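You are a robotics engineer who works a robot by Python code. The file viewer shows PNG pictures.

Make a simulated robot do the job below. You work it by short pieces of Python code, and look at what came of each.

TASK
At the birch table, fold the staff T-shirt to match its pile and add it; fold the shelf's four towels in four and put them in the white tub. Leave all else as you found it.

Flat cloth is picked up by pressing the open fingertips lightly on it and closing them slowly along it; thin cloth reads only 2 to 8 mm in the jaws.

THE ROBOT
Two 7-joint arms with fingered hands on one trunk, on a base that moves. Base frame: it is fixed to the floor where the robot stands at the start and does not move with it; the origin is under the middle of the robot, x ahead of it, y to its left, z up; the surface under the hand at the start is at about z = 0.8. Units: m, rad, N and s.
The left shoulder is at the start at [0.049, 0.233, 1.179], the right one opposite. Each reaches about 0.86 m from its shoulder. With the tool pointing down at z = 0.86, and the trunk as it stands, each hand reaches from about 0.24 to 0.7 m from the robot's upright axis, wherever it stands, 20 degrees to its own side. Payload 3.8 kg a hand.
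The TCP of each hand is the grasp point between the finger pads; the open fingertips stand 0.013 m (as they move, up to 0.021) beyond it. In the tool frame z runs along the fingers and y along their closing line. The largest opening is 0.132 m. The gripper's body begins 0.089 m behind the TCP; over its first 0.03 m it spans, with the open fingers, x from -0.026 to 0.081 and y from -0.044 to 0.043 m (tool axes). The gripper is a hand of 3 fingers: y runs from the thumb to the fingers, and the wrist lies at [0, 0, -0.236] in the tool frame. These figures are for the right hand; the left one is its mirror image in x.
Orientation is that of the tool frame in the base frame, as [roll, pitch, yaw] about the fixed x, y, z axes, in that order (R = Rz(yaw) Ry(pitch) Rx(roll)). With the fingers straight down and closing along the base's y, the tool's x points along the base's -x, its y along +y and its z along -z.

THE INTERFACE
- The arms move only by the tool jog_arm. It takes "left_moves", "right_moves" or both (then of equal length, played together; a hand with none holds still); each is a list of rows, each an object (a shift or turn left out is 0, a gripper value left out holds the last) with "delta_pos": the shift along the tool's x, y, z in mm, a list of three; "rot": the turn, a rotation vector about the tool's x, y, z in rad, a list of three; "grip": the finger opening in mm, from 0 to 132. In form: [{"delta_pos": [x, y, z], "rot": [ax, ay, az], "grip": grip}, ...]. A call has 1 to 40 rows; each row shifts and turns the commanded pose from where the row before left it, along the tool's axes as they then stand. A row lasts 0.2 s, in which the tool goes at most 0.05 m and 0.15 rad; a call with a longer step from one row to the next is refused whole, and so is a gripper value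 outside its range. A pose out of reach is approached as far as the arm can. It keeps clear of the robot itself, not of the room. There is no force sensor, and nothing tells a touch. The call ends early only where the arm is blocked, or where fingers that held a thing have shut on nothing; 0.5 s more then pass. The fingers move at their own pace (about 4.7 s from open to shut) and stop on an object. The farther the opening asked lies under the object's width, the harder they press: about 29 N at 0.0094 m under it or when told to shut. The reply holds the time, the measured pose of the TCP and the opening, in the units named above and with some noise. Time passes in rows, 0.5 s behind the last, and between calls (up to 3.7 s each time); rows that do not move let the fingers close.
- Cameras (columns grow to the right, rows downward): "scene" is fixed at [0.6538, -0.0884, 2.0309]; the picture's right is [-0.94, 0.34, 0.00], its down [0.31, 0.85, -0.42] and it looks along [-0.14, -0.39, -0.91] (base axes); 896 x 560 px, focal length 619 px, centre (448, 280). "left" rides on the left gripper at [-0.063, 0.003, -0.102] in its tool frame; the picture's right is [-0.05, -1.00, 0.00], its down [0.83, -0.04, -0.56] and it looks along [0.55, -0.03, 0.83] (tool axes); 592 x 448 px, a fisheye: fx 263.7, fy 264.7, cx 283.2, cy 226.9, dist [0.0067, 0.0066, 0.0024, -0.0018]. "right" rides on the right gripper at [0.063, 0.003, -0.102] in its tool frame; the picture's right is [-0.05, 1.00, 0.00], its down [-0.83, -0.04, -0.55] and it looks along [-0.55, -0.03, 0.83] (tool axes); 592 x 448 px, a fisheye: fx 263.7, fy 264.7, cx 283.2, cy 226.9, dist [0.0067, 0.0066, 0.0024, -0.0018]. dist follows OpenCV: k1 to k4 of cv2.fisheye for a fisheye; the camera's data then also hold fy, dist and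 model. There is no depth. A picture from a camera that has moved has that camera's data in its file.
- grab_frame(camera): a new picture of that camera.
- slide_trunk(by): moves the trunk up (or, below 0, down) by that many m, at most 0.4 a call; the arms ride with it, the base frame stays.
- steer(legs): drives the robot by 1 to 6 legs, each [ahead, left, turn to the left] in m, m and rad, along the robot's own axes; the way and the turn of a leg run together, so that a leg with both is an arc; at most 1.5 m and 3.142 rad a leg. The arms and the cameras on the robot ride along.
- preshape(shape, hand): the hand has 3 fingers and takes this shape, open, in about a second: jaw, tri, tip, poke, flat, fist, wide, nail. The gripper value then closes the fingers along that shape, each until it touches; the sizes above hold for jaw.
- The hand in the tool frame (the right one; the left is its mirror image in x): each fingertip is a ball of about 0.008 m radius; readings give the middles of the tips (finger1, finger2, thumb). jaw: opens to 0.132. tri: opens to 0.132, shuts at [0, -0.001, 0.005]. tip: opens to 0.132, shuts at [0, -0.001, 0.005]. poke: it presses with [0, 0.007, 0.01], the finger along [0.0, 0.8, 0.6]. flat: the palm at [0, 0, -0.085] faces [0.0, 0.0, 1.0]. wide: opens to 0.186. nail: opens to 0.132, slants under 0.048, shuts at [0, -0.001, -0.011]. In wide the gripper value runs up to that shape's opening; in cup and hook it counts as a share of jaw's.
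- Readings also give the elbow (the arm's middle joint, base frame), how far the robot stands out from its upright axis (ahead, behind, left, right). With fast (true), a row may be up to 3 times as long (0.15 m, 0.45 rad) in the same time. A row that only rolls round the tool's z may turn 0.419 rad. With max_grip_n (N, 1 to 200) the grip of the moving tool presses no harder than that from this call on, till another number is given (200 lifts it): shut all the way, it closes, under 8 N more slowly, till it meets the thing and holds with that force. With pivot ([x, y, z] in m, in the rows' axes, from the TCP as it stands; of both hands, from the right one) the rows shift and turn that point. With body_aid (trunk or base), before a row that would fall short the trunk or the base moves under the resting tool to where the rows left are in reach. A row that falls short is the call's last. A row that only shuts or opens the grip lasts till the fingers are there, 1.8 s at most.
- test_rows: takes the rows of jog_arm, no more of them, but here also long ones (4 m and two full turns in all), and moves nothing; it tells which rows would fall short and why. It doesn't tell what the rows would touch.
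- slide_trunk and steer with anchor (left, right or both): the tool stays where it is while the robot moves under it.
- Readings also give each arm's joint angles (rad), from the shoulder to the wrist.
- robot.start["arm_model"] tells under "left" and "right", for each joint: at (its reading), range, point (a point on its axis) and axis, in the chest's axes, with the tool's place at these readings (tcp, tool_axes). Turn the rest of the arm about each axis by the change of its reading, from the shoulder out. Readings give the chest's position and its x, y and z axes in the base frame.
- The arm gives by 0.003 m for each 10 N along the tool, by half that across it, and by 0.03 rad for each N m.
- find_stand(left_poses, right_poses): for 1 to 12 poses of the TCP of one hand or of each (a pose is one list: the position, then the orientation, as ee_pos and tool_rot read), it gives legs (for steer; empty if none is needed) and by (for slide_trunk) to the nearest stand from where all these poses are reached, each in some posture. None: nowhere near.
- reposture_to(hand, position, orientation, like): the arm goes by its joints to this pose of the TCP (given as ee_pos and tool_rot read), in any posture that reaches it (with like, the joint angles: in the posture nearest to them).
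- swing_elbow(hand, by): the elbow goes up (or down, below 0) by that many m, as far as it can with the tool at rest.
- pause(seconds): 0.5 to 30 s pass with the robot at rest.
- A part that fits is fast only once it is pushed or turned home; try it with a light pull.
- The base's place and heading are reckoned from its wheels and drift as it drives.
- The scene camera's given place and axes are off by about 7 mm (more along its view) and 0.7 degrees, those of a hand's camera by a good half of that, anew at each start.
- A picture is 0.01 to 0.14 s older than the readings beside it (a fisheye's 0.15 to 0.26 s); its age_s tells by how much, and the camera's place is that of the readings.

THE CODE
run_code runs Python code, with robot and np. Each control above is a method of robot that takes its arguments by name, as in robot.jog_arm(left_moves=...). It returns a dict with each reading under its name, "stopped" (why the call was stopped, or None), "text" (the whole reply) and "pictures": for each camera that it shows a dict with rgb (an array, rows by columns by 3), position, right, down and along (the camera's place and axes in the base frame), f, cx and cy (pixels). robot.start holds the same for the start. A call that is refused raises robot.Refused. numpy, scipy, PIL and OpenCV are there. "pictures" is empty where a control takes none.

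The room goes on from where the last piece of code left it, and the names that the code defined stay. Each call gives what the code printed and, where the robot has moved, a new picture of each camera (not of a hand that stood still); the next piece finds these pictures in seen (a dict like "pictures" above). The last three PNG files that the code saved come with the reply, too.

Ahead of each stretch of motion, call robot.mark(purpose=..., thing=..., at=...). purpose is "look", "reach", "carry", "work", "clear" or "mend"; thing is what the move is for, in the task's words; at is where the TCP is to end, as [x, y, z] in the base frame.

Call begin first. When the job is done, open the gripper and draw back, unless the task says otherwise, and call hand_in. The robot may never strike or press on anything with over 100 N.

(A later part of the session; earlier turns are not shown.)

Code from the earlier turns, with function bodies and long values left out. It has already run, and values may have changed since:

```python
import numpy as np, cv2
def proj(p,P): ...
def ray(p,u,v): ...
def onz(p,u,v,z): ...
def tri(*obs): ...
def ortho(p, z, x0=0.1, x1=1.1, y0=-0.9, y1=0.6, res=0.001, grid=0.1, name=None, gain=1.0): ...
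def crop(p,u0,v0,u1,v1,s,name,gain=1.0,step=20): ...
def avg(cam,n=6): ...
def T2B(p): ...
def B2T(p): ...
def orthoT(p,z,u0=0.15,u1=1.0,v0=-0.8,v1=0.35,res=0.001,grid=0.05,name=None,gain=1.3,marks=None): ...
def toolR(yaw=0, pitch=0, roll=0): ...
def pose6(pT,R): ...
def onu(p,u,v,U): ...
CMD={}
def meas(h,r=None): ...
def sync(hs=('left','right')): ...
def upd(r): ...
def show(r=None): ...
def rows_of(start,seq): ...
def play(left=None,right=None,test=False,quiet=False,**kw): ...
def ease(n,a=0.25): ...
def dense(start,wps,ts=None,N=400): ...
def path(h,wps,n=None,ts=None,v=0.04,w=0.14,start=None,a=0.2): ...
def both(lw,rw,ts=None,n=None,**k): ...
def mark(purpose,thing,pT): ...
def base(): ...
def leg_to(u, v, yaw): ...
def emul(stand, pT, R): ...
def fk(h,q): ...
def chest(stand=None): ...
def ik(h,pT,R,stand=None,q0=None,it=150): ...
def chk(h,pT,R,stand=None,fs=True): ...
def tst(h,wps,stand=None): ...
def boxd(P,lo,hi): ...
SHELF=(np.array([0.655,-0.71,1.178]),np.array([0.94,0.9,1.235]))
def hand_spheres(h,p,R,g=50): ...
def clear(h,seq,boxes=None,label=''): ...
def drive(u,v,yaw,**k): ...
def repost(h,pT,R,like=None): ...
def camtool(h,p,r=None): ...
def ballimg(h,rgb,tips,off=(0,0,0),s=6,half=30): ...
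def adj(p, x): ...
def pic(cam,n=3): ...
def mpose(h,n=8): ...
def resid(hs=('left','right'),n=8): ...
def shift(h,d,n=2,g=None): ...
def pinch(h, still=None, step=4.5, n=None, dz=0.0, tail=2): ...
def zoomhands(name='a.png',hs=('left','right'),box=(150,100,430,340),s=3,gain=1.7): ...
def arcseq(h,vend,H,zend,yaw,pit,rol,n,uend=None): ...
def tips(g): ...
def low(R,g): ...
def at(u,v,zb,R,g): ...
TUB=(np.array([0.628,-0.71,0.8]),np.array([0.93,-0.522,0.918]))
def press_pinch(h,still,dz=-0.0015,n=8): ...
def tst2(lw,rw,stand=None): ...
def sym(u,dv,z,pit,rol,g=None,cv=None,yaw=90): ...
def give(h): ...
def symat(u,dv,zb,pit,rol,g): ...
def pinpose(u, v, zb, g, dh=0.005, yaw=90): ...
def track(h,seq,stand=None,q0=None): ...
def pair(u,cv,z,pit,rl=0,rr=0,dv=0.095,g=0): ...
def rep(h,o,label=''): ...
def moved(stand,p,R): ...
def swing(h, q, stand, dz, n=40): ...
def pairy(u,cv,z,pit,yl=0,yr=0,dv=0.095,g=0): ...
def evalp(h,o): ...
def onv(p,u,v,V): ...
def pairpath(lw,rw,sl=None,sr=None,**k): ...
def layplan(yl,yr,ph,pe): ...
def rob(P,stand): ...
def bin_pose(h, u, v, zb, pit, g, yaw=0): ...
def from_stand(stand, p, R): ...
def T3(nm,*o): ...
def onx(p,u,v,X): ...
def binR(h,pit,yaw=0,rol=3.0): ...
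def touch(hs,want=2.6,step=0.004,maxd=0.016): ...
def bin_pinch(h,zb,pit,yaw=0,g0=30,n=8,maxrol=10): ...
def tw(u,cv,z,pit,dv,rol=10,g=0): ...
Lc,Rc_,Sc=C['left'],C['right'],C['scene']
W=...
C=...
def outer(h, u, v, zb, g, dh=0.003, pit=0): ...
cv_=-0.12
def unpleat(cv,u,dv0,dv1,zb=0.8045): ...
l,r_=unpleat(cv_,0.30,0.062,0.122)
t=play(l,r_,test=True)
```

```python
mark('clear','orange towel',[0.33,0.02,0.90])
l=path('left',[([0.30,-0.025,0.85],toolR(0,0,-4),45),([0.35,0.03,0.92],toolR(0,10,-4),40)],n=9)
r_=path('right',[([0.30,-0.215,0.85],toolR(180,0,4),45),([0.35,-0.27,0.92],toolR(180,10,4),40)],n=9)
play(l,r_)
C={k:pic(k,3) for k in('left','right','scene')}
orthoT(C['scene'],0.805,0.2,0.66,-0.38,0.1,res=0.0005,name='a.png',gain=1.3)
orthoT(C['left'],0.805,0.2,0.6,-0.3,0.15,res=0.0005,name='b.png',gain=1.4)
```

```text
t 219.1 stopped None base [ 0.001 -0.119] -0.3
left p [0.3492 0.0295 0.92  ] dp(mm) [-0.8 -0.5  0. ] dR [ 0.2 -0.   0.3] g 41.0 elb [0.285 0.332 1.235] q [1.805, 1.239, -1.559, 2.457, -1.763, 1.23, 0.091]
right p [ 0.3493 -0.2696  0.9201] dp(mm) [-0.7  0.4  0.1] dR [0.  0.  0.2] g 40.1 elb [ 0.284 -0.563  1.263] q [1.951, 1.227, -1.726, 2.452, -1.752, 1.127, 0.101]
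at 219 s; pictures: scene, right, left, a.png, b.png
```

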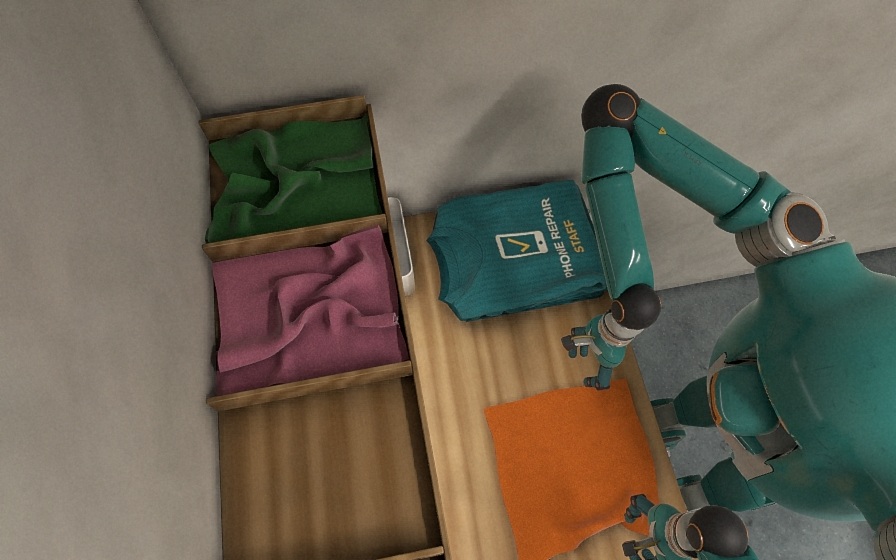

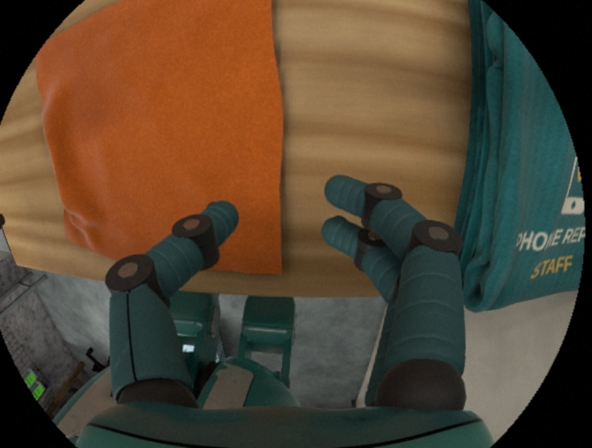

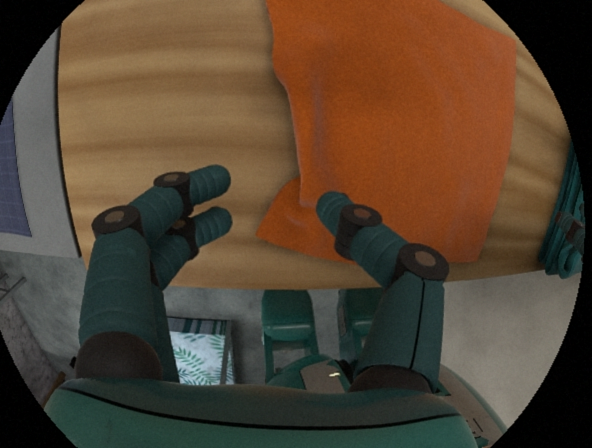

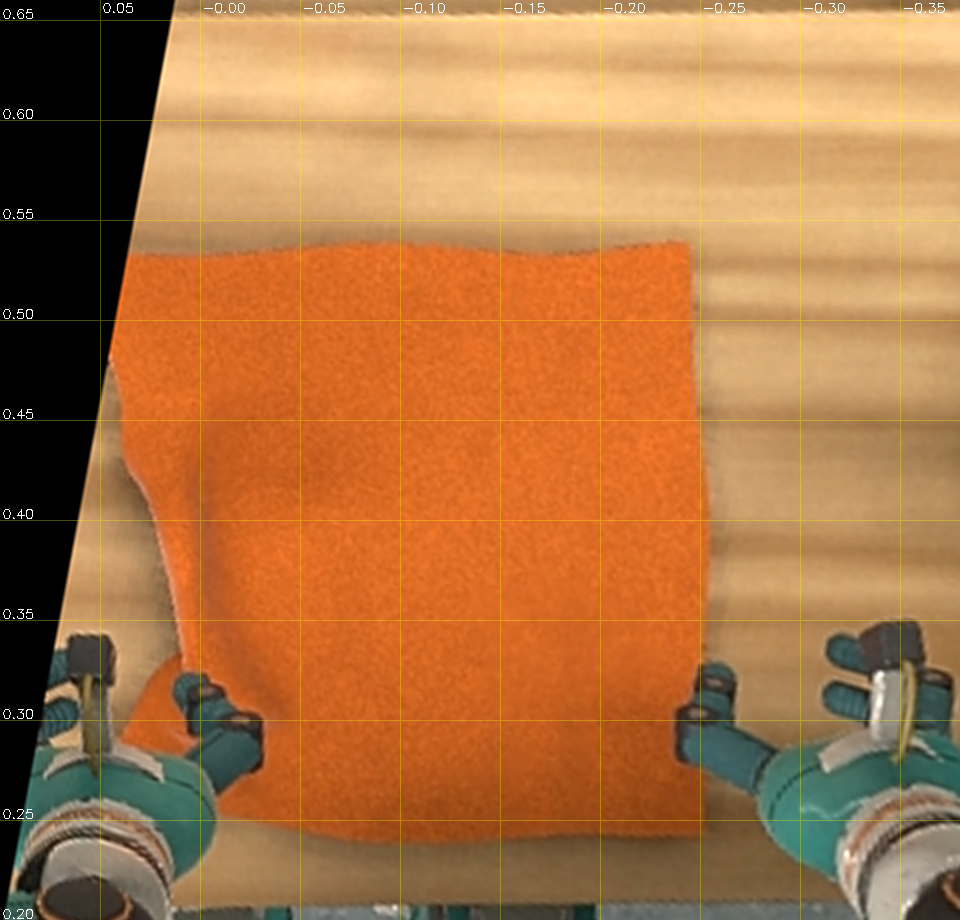

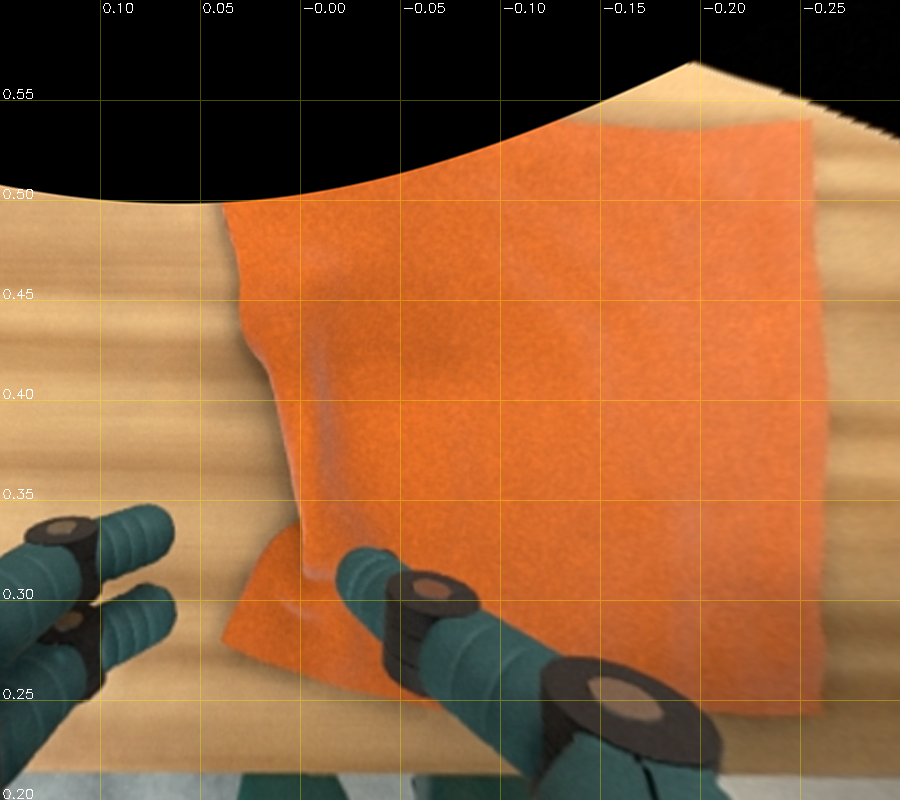

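```python
def thumbpose(u,v,zb,g,pit=-12,yaw=90):
    R=toolR(yaw,pit); return (np.array([u,v,zb+0.008])-R@tips(g)[2],R,g)
ZT=0.8165   # TCP height for a light press on one towel layer
mark('work','orange towel',[0.25,0.03,0.818])
l=path('left',[thumbpose(0.295,0.02,0.85,12),thumbpose(0.288,0.019,0.815,12),thumbpose(0.288,0.019,0.8035,12)],n=15)
r_=path('right',[([0.39,-0.228,0.87],toolR(95),36),([0.392,-0.222,0.83],toolR(90),36),([0.392,-0.222,ZT],toolR(90),36)],n=15)
m=max(len(l),len(r_)); l+=[l[-1]]*(m-len(l)); 
t=play(l,r_,test=True)
if 'every row' in t['text']:
    play(l,r_)
    l=path('left',[thumbpose(0.253,0.03,0.8035,12)],n=7)
    l+=path('left',[thumbpose(0.258,0.03,0.83,14),([0.36,0.01,0.88],toolR(90,0),36)],n=10,start=l[-1])
    t=play(l,test=True)
    if 'every row' in t['text']: play(l)
    C={k:pic(k,3) for k in('left','scene')}
    orthoT(C['scene'],0.805,0.2,0.66,-0.38,0.1,res=0.0005,name='a.png',gain=1.3)
    orthoT(C['left'],0.805,0.2,0.6,-0.3,0.15,res=0.0005,name='b.png',gain=1.4)
```

```text
test 15 rows, step 1 : every row is in reach
left fingertips at the last pose, as now bent (base frame): [[0.246, -0.01, 0.82], [0.242, -0.034, 0.82], [0.302, -0.031, 0.808]]
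right fingertips at the last pose, as now bent (base frame): [[0.319, -0.29, 0.812], [0.324, -0.267, 0.811], [0.379, -0.288, 0.813]]
t 222.6 stopped None base [ 0.001 -0.119] -0.3
left p [0.2742 0.0186 0.8189] dp(mm) [-0.7 -0.4  0.5] dR [ 0.1  0.1 -0.2] g 12.5 elb [0.323 0.295 1.163] q [1.609, 1.021, -1.665, 2.29, -1.639, 1.203, 1.585]
right p [ 0.3914 -0.2215  0.8174] dp(mm) [-0.6  0.5  0.9] dR [-0.1  0.3 -0.2] g 36.4 elb [ 0.349 -0.485  1.189] q [1.768, 0.869, -1.751, 2.004, -1.674, 1.114, 1.517]
test 17 rows, step 1 : every row is in reach
left fingertips at the last pose, as now bent (base frame): [[0.344, -0.036, 0.875], [0.34, -0.059, 0.875], [0.37, -0.052, 0.876]]
t 226.4 stopped None base [ 0.001 -0.119] -0.3
left p [0.3595 0.0096 0.8806] dp(mm) [-0.5 -0.4  0.6] dR [-0.1  0.3 -0.2] g 34.3 elb [0.322 0.292 1.208] q [1.759, 1.059, -1.585, 2.22, -1.618, 1.262, 1.532]
right p [ 0.3917 -0.2215  0.8175] dp(mm) [-0.3  0.5  1. ] dR [-0.1  0.3 -0.1] g 35.7 elb [ 0.349 -0.484  1.189] q [1.766, 0.867, -1.751, 2.004, -1.674, 1.112, 1.515]
at 226 s; pictures: scene, right, left, a.png, b.png
```

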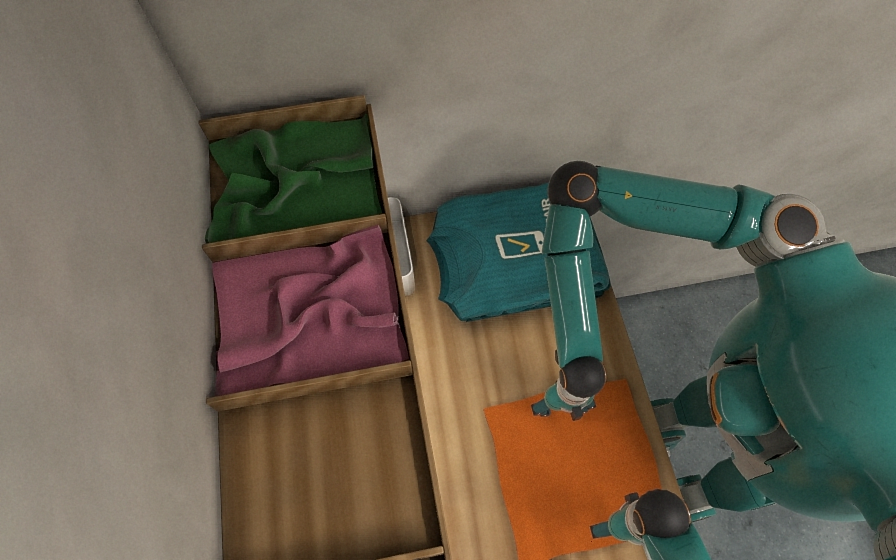

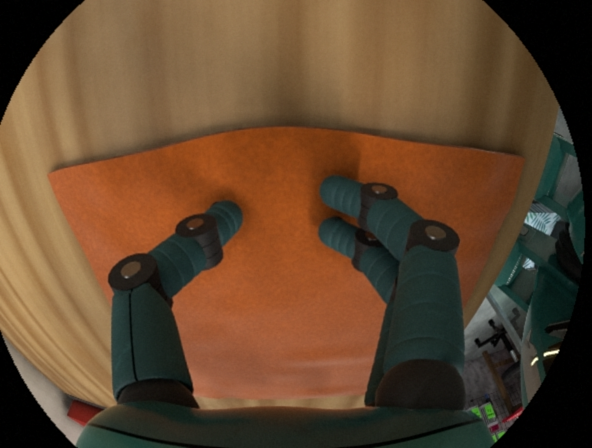

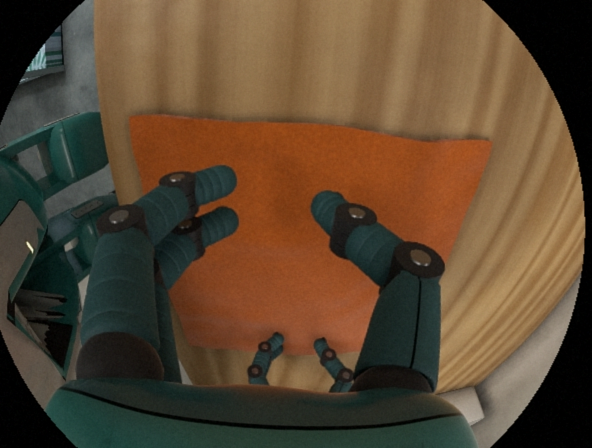

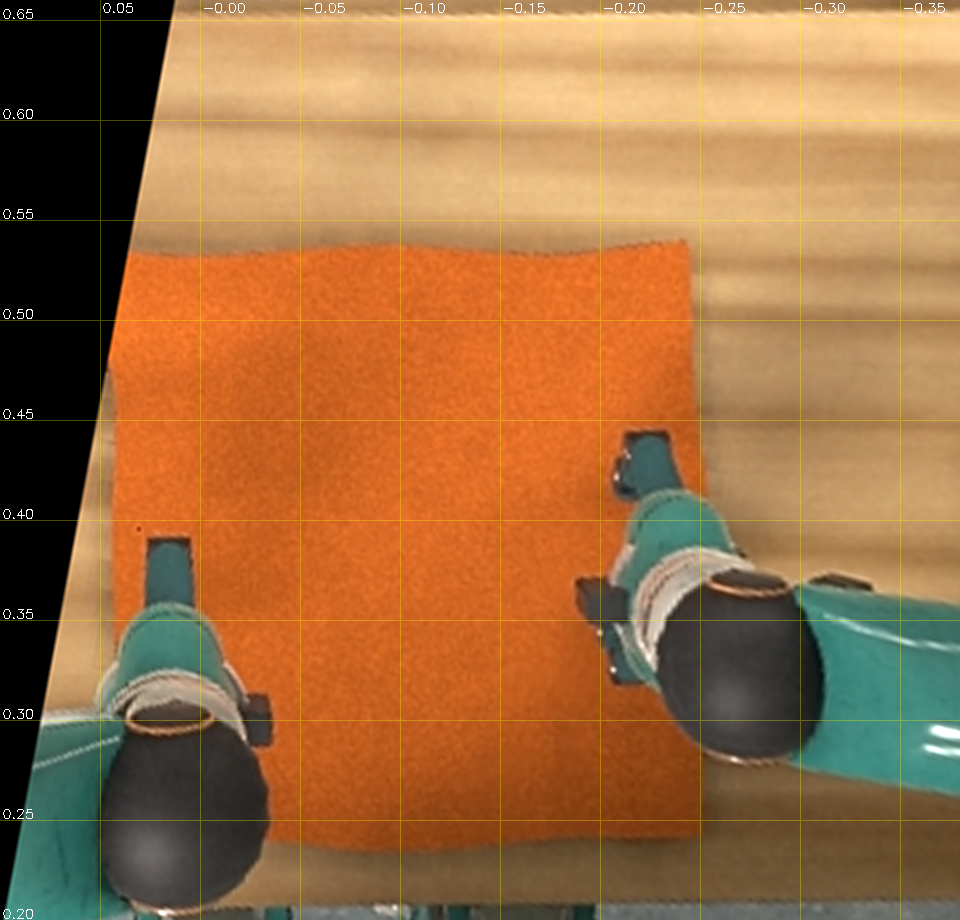

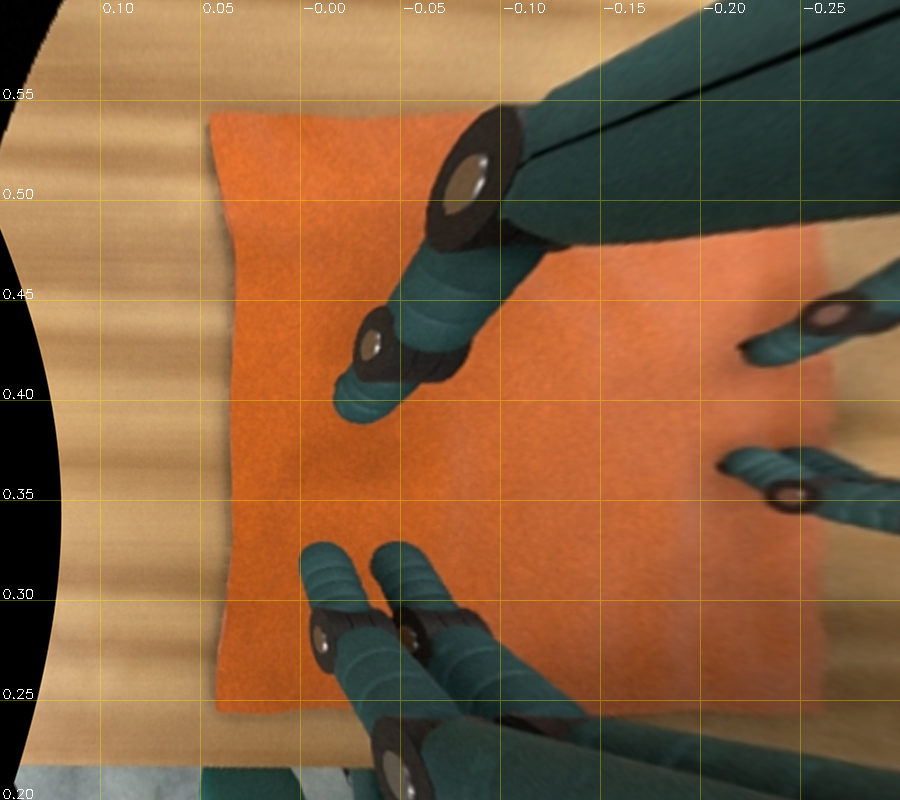

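```python
import inspect
show()
print(base())
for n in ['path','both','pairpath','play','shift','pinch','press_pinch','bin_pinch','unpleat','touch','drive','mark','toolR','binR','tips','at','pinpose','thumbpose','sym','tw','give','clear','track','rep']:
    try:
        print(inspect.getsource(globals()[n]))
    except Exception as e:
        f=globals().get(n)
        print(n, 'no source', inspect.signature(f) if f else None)
```

```text
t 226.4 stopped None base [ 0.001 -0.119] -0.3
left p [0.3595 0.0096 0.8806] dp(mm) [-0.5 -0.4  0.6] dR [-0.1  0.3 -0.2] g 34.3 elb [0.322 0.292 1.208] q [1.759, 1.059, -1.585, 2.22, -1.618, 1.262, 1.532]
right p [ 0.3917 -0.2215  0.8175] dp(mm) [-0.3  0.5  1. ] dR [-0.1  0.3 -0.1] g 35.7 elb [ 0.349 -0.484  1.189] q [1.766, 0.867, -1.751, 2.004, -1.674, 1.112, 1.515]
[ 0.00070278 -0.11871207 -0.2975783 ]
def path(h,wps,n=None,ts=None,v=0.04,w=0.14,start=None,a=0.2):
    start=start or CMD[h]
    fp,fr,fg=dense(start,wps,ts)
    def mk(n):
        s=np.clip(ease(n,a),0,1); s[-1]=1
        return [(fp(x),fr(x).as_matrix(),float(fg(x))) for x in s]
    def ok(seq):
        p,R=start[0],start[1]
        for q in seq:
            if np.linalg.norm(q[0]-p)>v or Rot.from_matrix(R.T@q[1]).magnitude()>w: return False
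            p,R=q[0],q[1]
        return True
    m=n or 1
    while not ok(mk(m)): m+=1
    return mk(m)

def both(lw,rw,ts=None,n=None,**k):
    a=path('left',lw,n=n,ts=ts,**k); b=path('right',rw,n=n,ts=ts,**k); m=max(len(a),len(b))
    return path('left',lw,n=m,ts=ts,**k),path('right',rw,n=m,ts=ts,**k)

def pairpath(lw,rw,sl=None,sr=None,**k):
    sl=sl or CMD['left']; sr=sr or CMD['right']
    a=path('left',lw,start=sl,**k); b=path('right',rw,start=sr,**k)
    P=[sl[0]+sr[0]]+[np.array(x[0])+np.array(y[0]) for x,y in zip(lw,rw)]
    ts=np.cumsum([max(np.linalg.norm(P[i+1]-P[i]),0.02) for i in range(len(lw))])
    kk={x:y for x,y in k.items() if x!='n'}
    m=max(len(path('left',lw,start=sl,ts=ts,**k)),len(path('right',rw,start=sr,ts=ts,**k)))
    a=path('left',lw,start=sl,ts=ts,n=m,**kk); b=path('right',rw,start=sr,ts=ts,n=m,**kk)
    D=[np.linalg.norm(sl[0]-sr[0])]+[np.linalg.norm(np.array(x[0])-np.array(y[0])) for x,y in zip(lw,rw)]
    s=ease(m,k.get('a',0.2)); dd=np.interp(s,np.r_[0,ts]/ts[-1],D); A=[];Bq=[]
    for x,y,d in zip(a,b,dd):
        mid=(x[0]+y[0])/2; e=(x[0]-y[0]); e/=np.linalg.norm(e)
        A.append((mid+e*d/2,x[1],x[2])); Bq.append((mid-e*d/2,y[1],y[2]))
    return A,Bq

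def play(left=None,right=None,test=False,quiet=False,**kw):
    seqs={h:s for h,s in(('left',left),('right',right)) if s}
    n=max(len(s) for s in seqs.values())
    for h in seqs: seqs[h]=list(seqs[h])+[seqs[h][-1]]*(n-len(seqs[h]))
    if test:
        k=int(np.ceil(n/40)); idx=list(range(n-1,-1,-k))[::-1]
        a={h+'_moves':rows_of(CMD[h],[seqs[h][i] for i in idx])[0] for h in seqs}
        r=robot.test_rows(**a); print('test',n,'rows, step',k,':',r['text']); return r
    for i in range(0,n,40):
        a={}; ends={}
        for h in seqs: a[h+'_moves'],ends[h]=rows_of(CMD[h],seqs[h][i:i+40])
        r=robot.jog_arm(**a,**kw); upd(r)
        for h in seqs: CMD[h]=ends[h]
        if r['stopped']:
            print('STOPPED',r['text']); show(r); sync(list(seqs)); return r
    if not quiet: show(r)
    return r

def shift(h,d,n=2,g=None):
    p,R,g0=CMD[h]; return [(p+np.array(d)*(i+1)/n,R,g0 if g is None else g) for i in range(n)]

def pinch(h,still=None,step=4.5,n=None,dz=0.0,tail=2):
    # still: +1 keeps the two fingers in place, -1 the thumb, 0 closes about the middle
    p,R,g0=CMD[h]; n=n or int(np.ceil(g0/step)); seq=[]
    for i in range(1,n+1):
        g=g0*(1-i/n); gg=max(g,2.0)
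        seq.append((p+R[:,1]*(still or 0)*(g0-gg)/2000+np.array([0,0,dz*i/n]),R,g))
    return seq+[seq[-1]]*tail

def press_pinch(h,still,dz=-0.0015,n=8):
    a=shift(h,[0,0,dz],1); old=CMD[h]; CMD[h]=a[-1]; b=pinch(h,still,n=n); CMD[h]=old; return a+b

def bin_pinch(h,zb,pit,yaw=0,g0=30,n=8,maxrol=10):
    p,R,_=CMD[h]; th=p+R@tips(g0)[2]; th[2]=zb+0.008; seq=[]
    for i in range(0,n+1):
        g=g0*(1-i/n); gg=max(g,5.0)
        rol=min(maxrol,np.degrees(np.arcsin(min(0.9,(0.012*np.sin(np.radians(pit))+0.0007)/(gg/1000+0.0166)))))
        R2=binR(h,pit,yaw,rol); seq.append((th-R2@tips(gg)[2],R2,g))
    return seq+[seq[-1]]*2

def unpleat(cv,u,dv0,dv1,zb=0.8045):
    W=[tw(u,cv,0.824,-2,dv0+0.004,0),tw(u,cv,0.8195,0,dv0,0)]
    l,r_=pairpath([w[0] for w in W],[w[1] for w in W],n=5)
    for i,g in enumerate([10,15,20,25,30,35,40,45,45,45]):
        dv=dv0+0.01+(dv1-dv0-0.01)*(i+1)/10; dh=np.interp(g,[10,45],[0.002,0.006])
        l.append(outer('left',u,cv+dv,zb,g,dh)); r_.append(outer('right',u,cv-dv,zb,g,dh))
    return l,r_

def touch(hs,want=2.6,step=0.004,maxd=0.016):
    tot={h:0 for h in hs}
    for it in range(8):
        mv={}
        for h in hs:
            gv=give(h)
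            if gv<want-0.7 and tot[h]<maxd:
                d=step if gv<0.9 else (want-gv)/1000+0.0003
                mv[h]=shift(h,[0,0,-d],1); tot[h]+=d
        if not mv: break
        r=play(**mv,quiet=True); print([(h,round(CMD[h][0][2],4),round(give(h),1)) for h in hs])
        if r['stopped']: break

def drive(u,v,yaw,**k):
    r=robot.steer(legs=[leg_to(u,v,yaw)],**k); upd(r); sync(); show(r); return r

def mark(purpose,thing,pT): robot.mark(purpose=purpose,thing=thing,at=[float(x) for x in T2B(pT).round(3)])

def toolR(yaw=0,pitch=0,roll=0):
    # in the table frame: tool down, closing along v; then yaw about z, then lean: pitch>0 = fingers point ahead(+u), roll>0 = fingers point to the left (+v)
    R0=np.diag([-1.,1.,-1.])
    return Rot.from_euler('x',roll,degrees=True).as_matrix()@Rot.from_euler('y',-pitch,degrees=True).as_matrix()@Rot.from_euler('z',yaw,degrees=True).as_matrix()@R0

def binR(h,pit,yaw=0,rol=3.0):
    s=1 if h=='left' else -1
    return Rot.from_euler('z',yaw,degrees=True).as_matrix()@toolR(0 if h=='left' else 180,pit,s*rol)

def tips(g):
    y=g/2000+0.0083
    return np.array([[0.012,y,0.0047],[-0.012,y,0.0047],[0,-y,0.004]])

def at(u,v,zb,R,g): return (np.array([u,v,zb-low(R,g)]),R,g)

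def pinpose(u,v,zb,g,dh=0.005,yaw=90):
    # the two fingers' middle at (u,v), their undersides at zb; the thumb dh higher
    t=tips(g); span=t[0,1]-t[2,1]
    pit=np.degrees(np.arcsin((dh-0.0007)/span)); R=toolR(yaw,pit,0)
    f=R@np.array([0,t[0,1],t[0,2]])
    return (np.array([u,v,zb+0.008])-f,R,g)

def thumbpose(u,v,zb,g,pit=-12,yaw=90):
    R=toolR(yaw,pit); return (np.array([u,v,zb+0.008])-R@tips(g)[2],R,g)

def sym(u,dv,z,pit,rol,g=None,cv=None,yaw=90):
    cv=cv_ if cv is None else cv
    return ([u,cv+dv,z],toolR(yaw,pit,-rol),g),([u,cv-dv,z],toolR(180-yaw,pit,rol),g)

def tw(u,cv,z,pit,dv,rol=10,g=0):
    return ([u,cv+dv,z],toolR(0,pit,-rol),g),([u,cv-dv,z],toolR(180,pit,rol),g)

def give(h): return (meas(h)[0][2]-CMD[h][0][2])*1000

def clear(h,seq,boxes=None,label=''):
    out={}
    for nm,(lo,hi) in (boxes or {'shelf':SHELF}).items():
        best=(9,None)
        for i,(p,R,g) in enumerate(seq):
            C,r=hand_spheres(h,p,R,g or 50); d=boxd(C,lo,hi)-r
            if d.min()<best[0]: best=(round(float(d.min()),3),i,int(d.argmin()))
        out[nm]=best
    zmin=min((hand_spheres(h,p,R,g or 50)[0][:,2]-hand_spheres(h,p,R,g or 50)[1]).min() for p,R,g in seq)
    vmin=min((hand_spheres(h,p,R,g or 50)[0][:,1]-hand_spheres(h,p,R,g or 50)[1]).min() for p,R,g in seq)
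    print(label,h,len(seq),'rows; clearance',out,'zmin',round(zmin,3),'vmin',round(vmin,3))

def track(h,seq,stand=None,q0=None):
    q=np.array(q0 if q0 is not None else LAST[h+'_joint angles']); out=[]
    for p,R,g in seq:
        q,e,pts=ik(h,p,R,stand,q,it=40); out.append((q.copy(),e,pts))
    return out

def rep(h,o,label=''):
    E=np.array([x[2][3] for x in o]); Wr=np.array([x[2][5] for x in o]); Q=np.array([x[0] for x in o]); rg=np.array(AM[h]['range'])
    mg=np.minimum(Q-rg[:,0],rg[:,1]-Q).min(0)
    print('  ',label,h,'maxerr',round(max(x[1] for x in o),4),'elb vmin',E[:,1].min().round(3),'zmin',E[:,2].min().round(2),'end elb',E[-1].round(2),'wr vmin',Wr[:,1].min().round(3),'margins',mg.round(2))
at 226 s; pictures: none, as the robot has not moved
```

```python
ps=pic('scene',3)
from PIL import Image
Image.fromarray(np.clip(ps['rgb'],0,255).astype(np.uint8)).save('scene_now.png')
pl=pic('left',2); pr=pic('right',2)
Image.fromarray(np.hstack([np.clip(pl['rgb'],0,255).astype(np.uint8),np.clip(pr['rgb'],0,255).astype(np.uint8)])).save('hands_now.png')
```

```text
at 226 s; pictures: scene_now.png, hands_now.png
```

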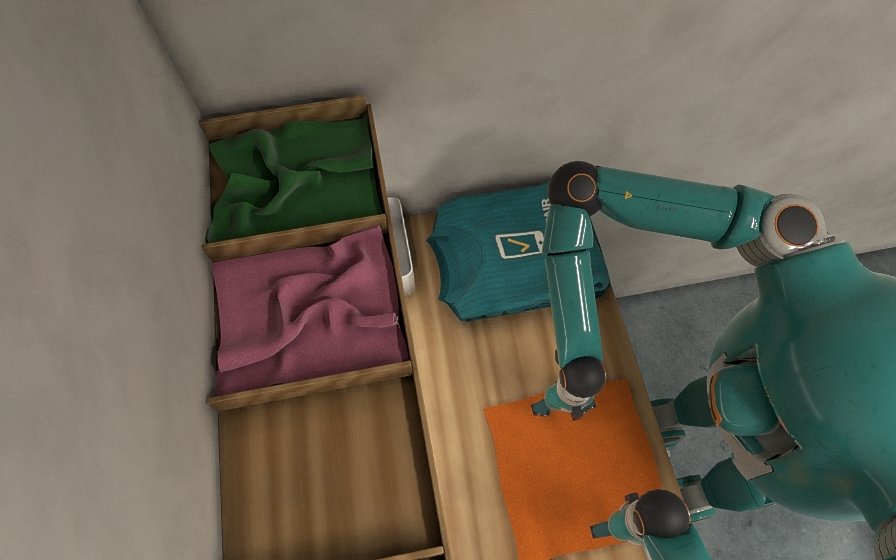

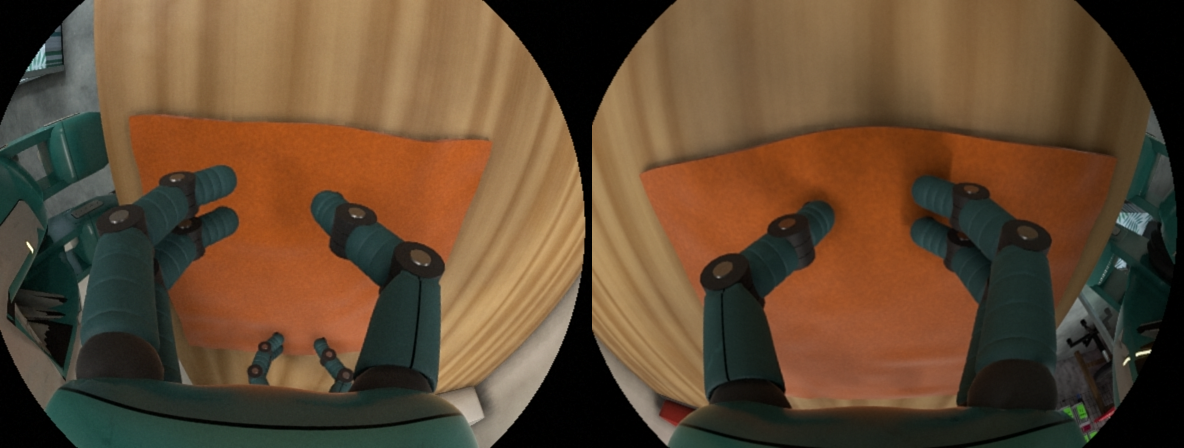

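```python
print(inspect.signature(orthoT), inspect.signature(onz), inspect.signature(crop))
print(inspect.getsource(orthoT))
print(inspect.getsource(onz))
for nm,p,pts in (('left',pl,[(131,116),(490,141),(186,346),(400,362)]),('right',pr,[(642-592,169),(1117-592,157)])):
    for (x,y) in pts: print(nm,(x,y),np.round(onz(p,x,y,0.803),4))
```

```text
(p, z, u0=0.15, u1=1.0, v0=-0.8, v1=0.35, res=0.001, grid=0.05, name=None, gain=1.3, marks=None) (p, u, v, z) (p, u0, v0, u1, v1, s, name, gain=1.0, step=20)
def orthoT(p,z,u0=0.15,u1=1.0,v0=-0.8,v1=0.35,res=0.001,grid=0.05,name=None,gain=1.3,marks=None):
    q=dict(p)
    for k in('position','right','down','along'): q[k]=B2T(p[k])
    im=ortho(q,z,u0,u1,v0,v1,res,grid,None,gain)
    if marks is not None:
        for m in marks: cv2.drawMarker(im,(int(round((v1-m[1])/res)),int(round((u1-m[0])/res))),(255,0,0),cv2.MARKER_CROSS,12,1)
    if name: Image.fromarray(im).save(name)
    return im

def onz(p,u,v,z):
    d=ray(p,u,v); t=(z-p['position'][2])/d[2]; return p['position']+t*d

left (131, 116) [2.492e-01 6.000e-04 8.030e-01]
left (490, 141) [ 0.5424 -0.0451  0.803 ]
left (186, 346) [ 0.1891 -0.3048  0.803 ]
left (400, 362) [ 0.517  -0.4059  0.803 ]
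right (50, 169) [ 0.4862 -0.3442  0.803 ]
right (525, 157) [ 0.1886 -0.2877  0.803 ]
at 226 s; pictures: none, as the robot has not moved
```

```python
def onT(p,x,y,z=0.803): return B2T(onz(p,x,y,z))
for nm,p,pts in (('left',pl,[(131,116),(490,141),(186,346),(400,362)]),('right',pr,[(642-592,169),(1117-592,157)])):
    for (x,y) in pts: print(nm,(x,y),np.round(onT(p,x,y),4))
ims=[orthoT(p,0.803,0.2,0.62,-0.32,0.1,0.001) for p in (pl,pr,ps)]
Image.fromarray(np.hstack(ims)).save('o.png')
```

```text
left (131, 116) [0.2457 0.0417 0.803 ]
left (490, 141) [0.5424 0.045  0.803 ]
left (186, 346) [ 0.2368 -0.2694  0.803 ]
left (400, 362) [ 0.5769 -0.315   0.803 ]
right (50, 169) [ 0.5364 -0.2593  0.803 ]
right (525, 157) [ 0.2335 -0.2526  0.803 ]
at 226 s; pictures: o.png
```

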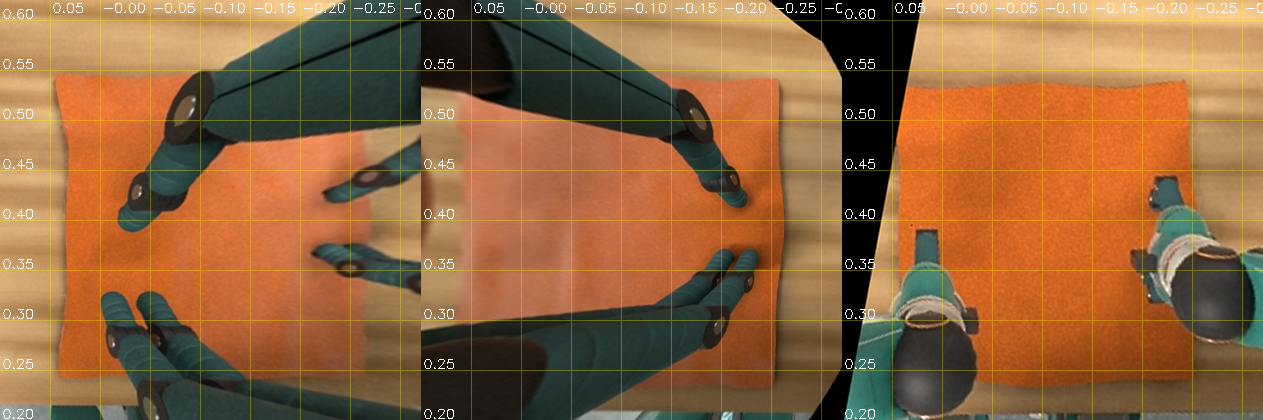

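```python
mark('reach','orange towel',[0.396,-0.003,0.8145])
l=path('left',[([0.392,-0.001,0.835],toolR(90),36),([0.396,-0.003,0.8148],toolR(90),36)],n=5)
r_=[CMD['right']]*4+shift('right',[0,0,-0.0017],1)
r=play(left=l,right=r_)
print(give('left'),give('right'))
```

```text
t 227.9 stopped None base [ 0.001 -0.119] -0.3
left p [ 0.395  -0.0033  0.8164] dp(mm) [-1.  -0.3  1.6] dR [ 0.1  0.3 -0.1] g 34.7 elb [0.34  0.266 1.17 ] q [1.667, 0.929, -1.655, 2.014, -1.714, 1.182, 1.466]
right p [ 0.3912 -0.2217  0.8166] dp(mm) [-0.8  0.3  1.8] dR [-0.1  0.3 -0.1] g 38.7 elb [ 0.349 -0.483  1.191] q [1.775, 0.864, -1.768, 2.0, -1.67, 1.1, 1.517]
1.6000000000000458 1.8000000000000238
at 228 s; pictures: scene, right, left
```

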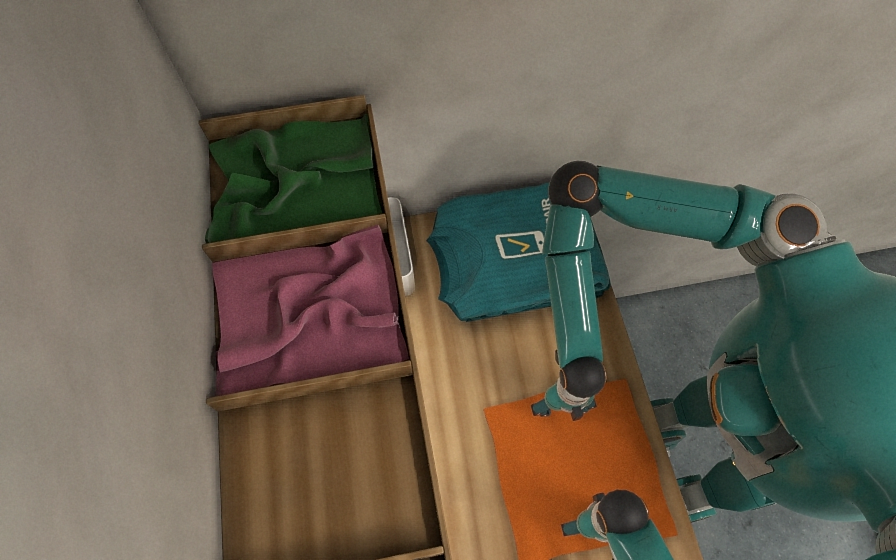

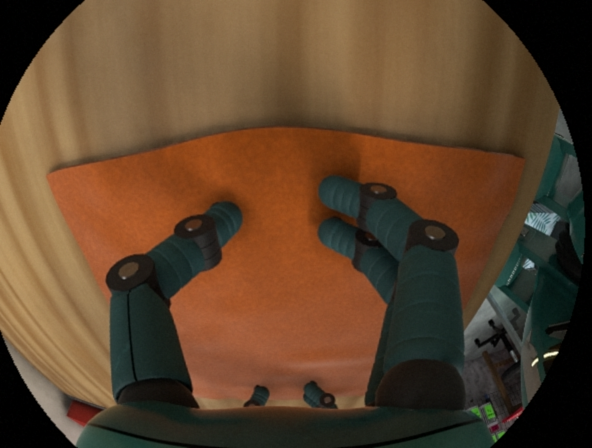

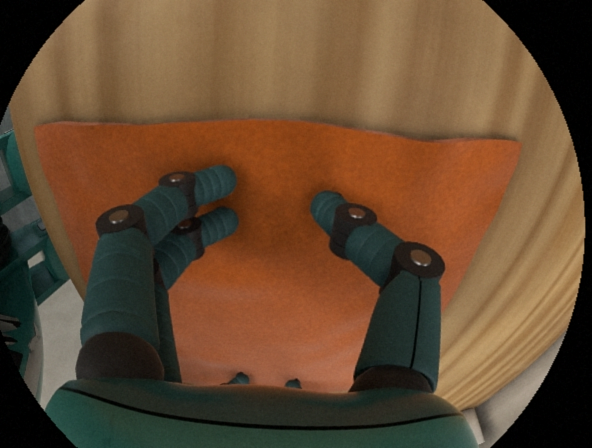

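```python
mark('work','orange towel',[0.55,-0.003,0.968])
l=press_pinch('left',0,-0.001,8); r_=press_pinch('right',0,-0.001,8)
r=play(left=l,right=r_)
```

```text
t 230.4 stopped None base [ 0.001 -0.119] -0.3
left p [ 0.3946 -0.0032  0.8149] dp(mm) [-1.4 -0.2  1.1] dR [ 0.   0.3 -0.2] g 9.6 elb [0.34  0.266 1.169] q [1.665, 0.929, -1.655, 2.016, -1.717, 1.18, 1.466]
right p [ 0.3908 -0.2215  0.8151] dp(mm) [-1.2  0.5  1.3] dR [-0.1  0.2 -0.1] g 10.9 elb [ 0.35  -0.483  1.19 ] q [1.772, 0.862, -1.768, 2.002, -1.676, 1.098, 1.52]
at 230 s; pictures: scene, right, left
```

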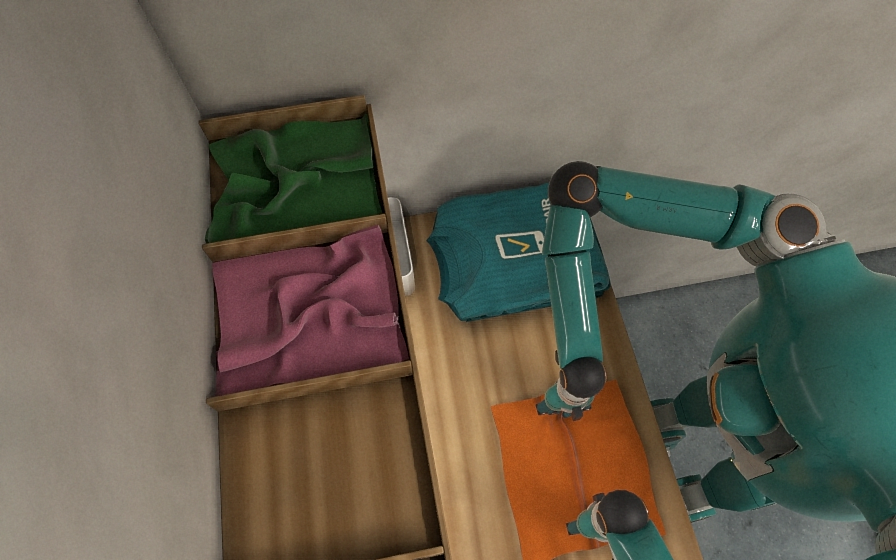

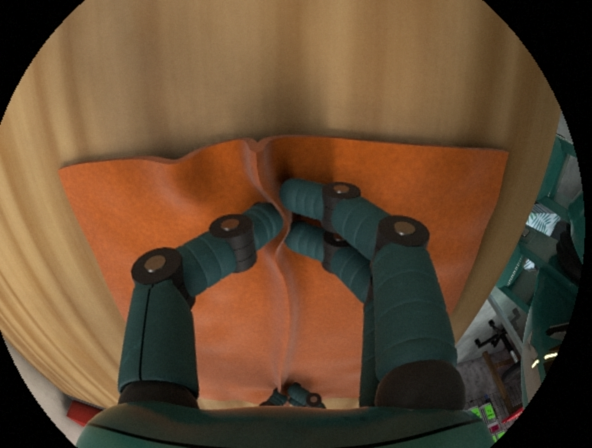

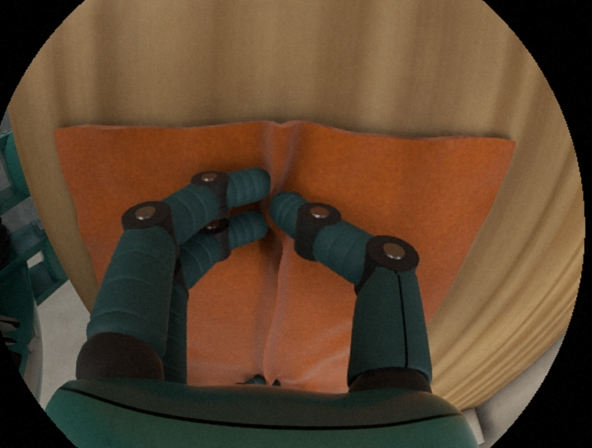

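```python
def sy(u,z,pit,cv,dv,rol=0,g=0,du=0.0): 
    return ([u+du,cv+dv,z],toolR(90,pit,-rol),g),([u-du,cv-dv,z],toolR(90,pit,rol),g)
cv=-0.1125; dv=0.1105
W=[sy(0.398,0.87,0,cv,dv,du=0.001),sy(0.425,0.935,4,cv,dv),sy(0.49,0.968,9,cv,dv),sy(0.545,0.968,12,cv,dv)]
l,r_=pairpath([w[0] for w in W],[w[1] for w in W],v=0.03)
t=play(left=l,right=r_,test=True)
if 'every row' in t['text']: r=play(left=l,right=r_)
```

```text
test 11 rows, step 1 : every row is in reach
left fingertips at the last pose, as now bent (base frame): [[0.53, -0.079, 0.963], [0.526, -0.102, 0.962], [0.543, -0.093, 0.969]]
right fingertips at the last pose, as now bent (base frame): [[0.491, -0.32, 0.964], [0.495, -0.297, 0.964], [0.508, -0.311, 0.969]]
t 233.1 stopped None base [ 0.001 -0.119] -0.3
left p [ 0.5444 -0.0026  0.9686] dp(mm) [-0.6 -0.6  0.6] dR [ 0.   0.3 -0.1] g 8.7 elb [0.34  0.25  1.239] q [1.894, 0.944, -1.501, 1.677, -1.555, 1.332, 1.148]
right p [ 0.5444 -0.2231  0.9688] dp(mm) [-0.6 -0.1  0.8] dR [-0.1  0.2  0.1] g 10.0 elb [ 0.342 -0.472  1.259] q [1.988, 0.895, -1.623, 1.649, -1.491, 1.258, 1.162]
at 233 s; pictures: scene, right, left
```

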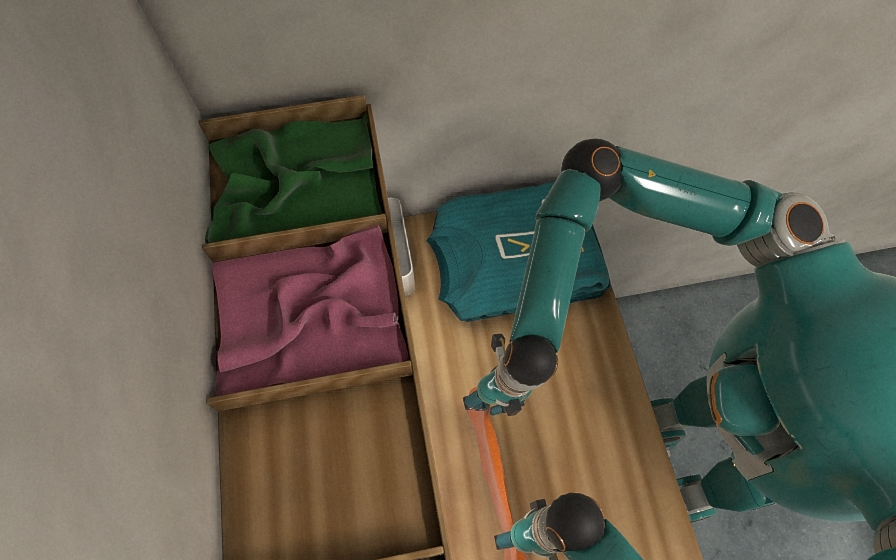

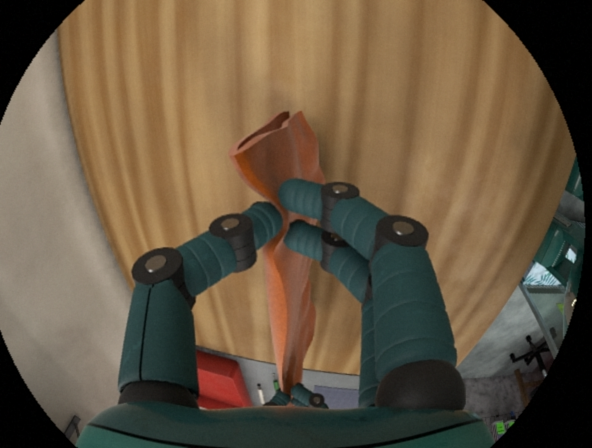

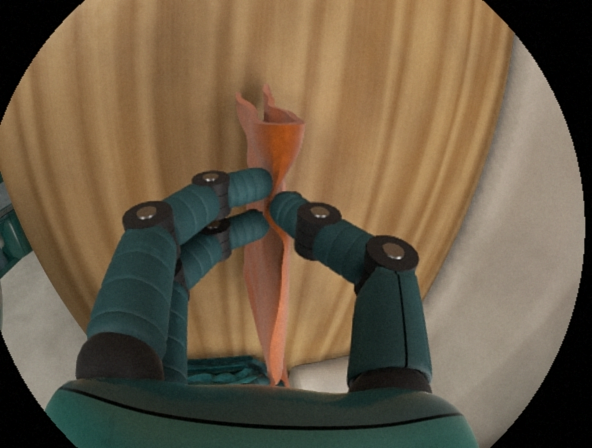

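```python
def release(h,g1=30,n=5,back=0.012,up=0.0,start=None):
    # lower fingertip(s) stay (sliding back a little), the upper one opens
    p,R,g0=start or CMD[h]; t0=tips(8); low_is_f=(R@np.array([0,1,0]))[2]<0
    idx=lambda t:(t[:2].mean(0) if low_is_f else t[2])
    f=p+R@idx(t0); d=R[:,2].copy(); d[2]=0; d/=np.linalg.norm(d); seq=[]
    for i in range(1,n+1):
        g=8+(g1-8)*i/n; seq.append((f-d*back*i/n+np.array([0,0,up*i/n])-R@idx(tips(g)),R,g))
    return seq
mark('work','orange towel',[0.385,-0.002,0.8225])
W=[sy(0.545,0.952,14,cv,dv),sy(0.515,0.918,20,cv,dv),sy(0.45,0.862,28,cv,dv),sy(0.385,0.8225,32,cv,dv)]
l,r_=pairpath([w[0] for w in W],[w[1] for w in W],v=0.022)
clear('left',l); clear('right',r_)
l2=release('left',start=l[-1]); r2=release('right',start=r_[-1])
clear('left',l2)
t=play(left=l+l2,right=r_+r2,test=True)
if 'every row' in t['text']: r=play(left=l+l2,right=r_+r2)
```

```text
left 13 rows; clearance {'shelf': (0.115, 0, 2)} zmin 0.826 vmin -0.047
 right 13 rows; clearance {'shelf': (0.115, 0, 2)} zmin 0.826 vmin -0.31
 left 5 rows; clearance {'shelf': (0.372, 4, 2)} zmin 0.828 vmin -0.047
test 18 rows, step 1 : every row is in reach
left fingertips at the last pose, as now bent (base frame): [[0.372, -0.052, 0.821], [0.368, -0.076, 0.82], [0.382, -0.066, 0.832]]
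right fingertips at the last pose, as now bent (base frame): [[0.334, -0.294, 0.822], [0.337, -0.27, 0.822], [0.347, -0.284, 0.832]]
t 238.5 stopped None base [ 0.001 -0.119] -0.3
left p [ 0.3814 -0.002   0.8283] dp(mm) [-1.  0. -0.] dR [-0.3 -0.1 -0.2] g 28.4 elb [0.339 0.266 1.137] q [1.578, 0.892, -1.761, 2.431, -2.569, 1.487, 2.072]
right p [ 0.3812 -0.223   0.8283] dp(mm) [-1.1 -0.  -0. ] dR [-0.1  0.1  0.1] g 28.6 elb [ 0.355 -0.47   1.165] q [1.717, 0.796, -1.873, 2.395, -2.513, 1.438, 2.189]
at 239 s; pictures: scene, right, left
```

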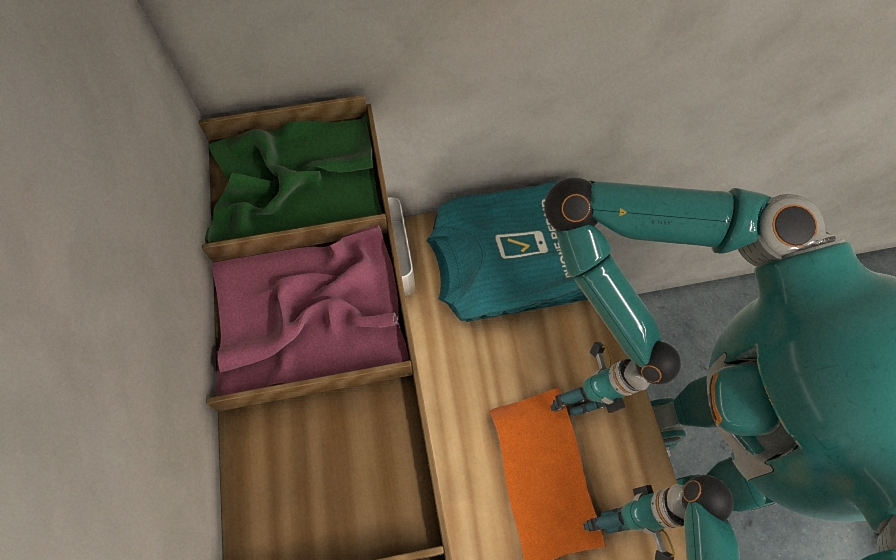

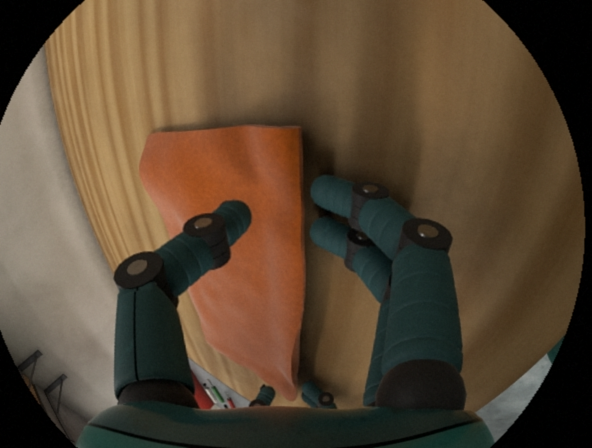

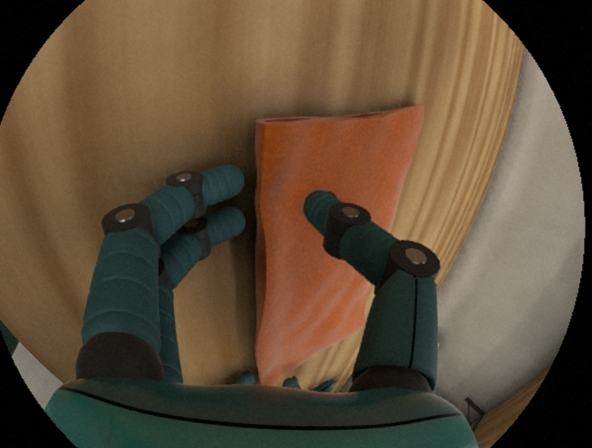

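```python
ps=pic('scene',3); pl=pic('left',2); pr=pic('right',2)
ims=[orthoT(p,0.806,0.33,0.62,-0.32,0.1,0.0008) for p in (pl,pr,ps)]
Image.fromarray(np.hstack(ims)).save('o.png')
print(TUB,SHELF)
```

```text
(array([ 0.628, -0.71 ,  0.8  ]), array([ 0.93 , -0.522,  0.918])) (array([ 0.655, -0.71 ,  1.178]), array([0.94 , 0.9  , 1.235]))
at 239 s; pictures: o.png
```

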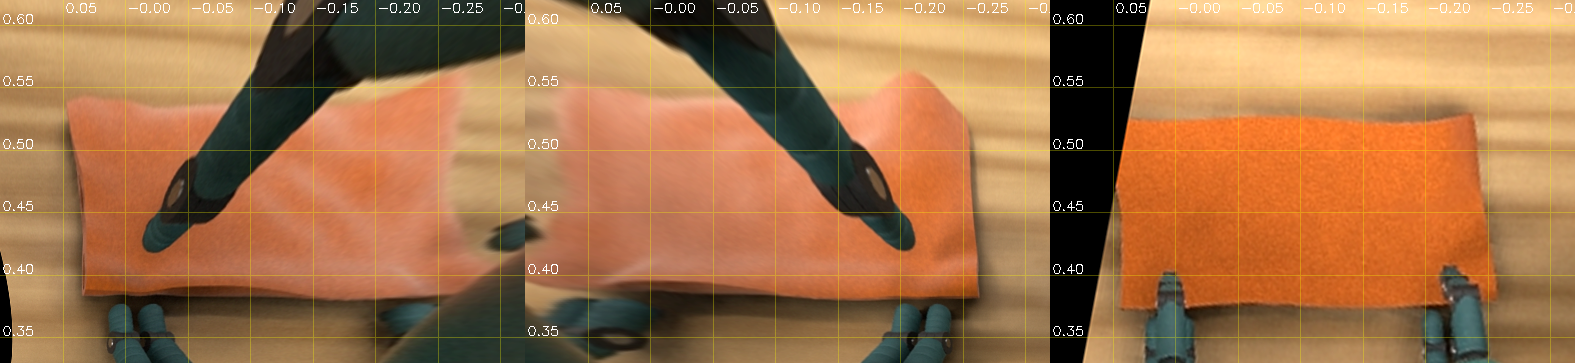

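```python
a=crop(pic('scene',6),470,370,630,560,5,'c1.png',1.4)
b=crop(pr,120,100,330,330,4,'c2.png',1.5)
c=crop(pl,240,90,440,400,3,'c3.png',1.5)
```

```text
at 239 s; pictures: c1.png, c2.png, c3.png
```

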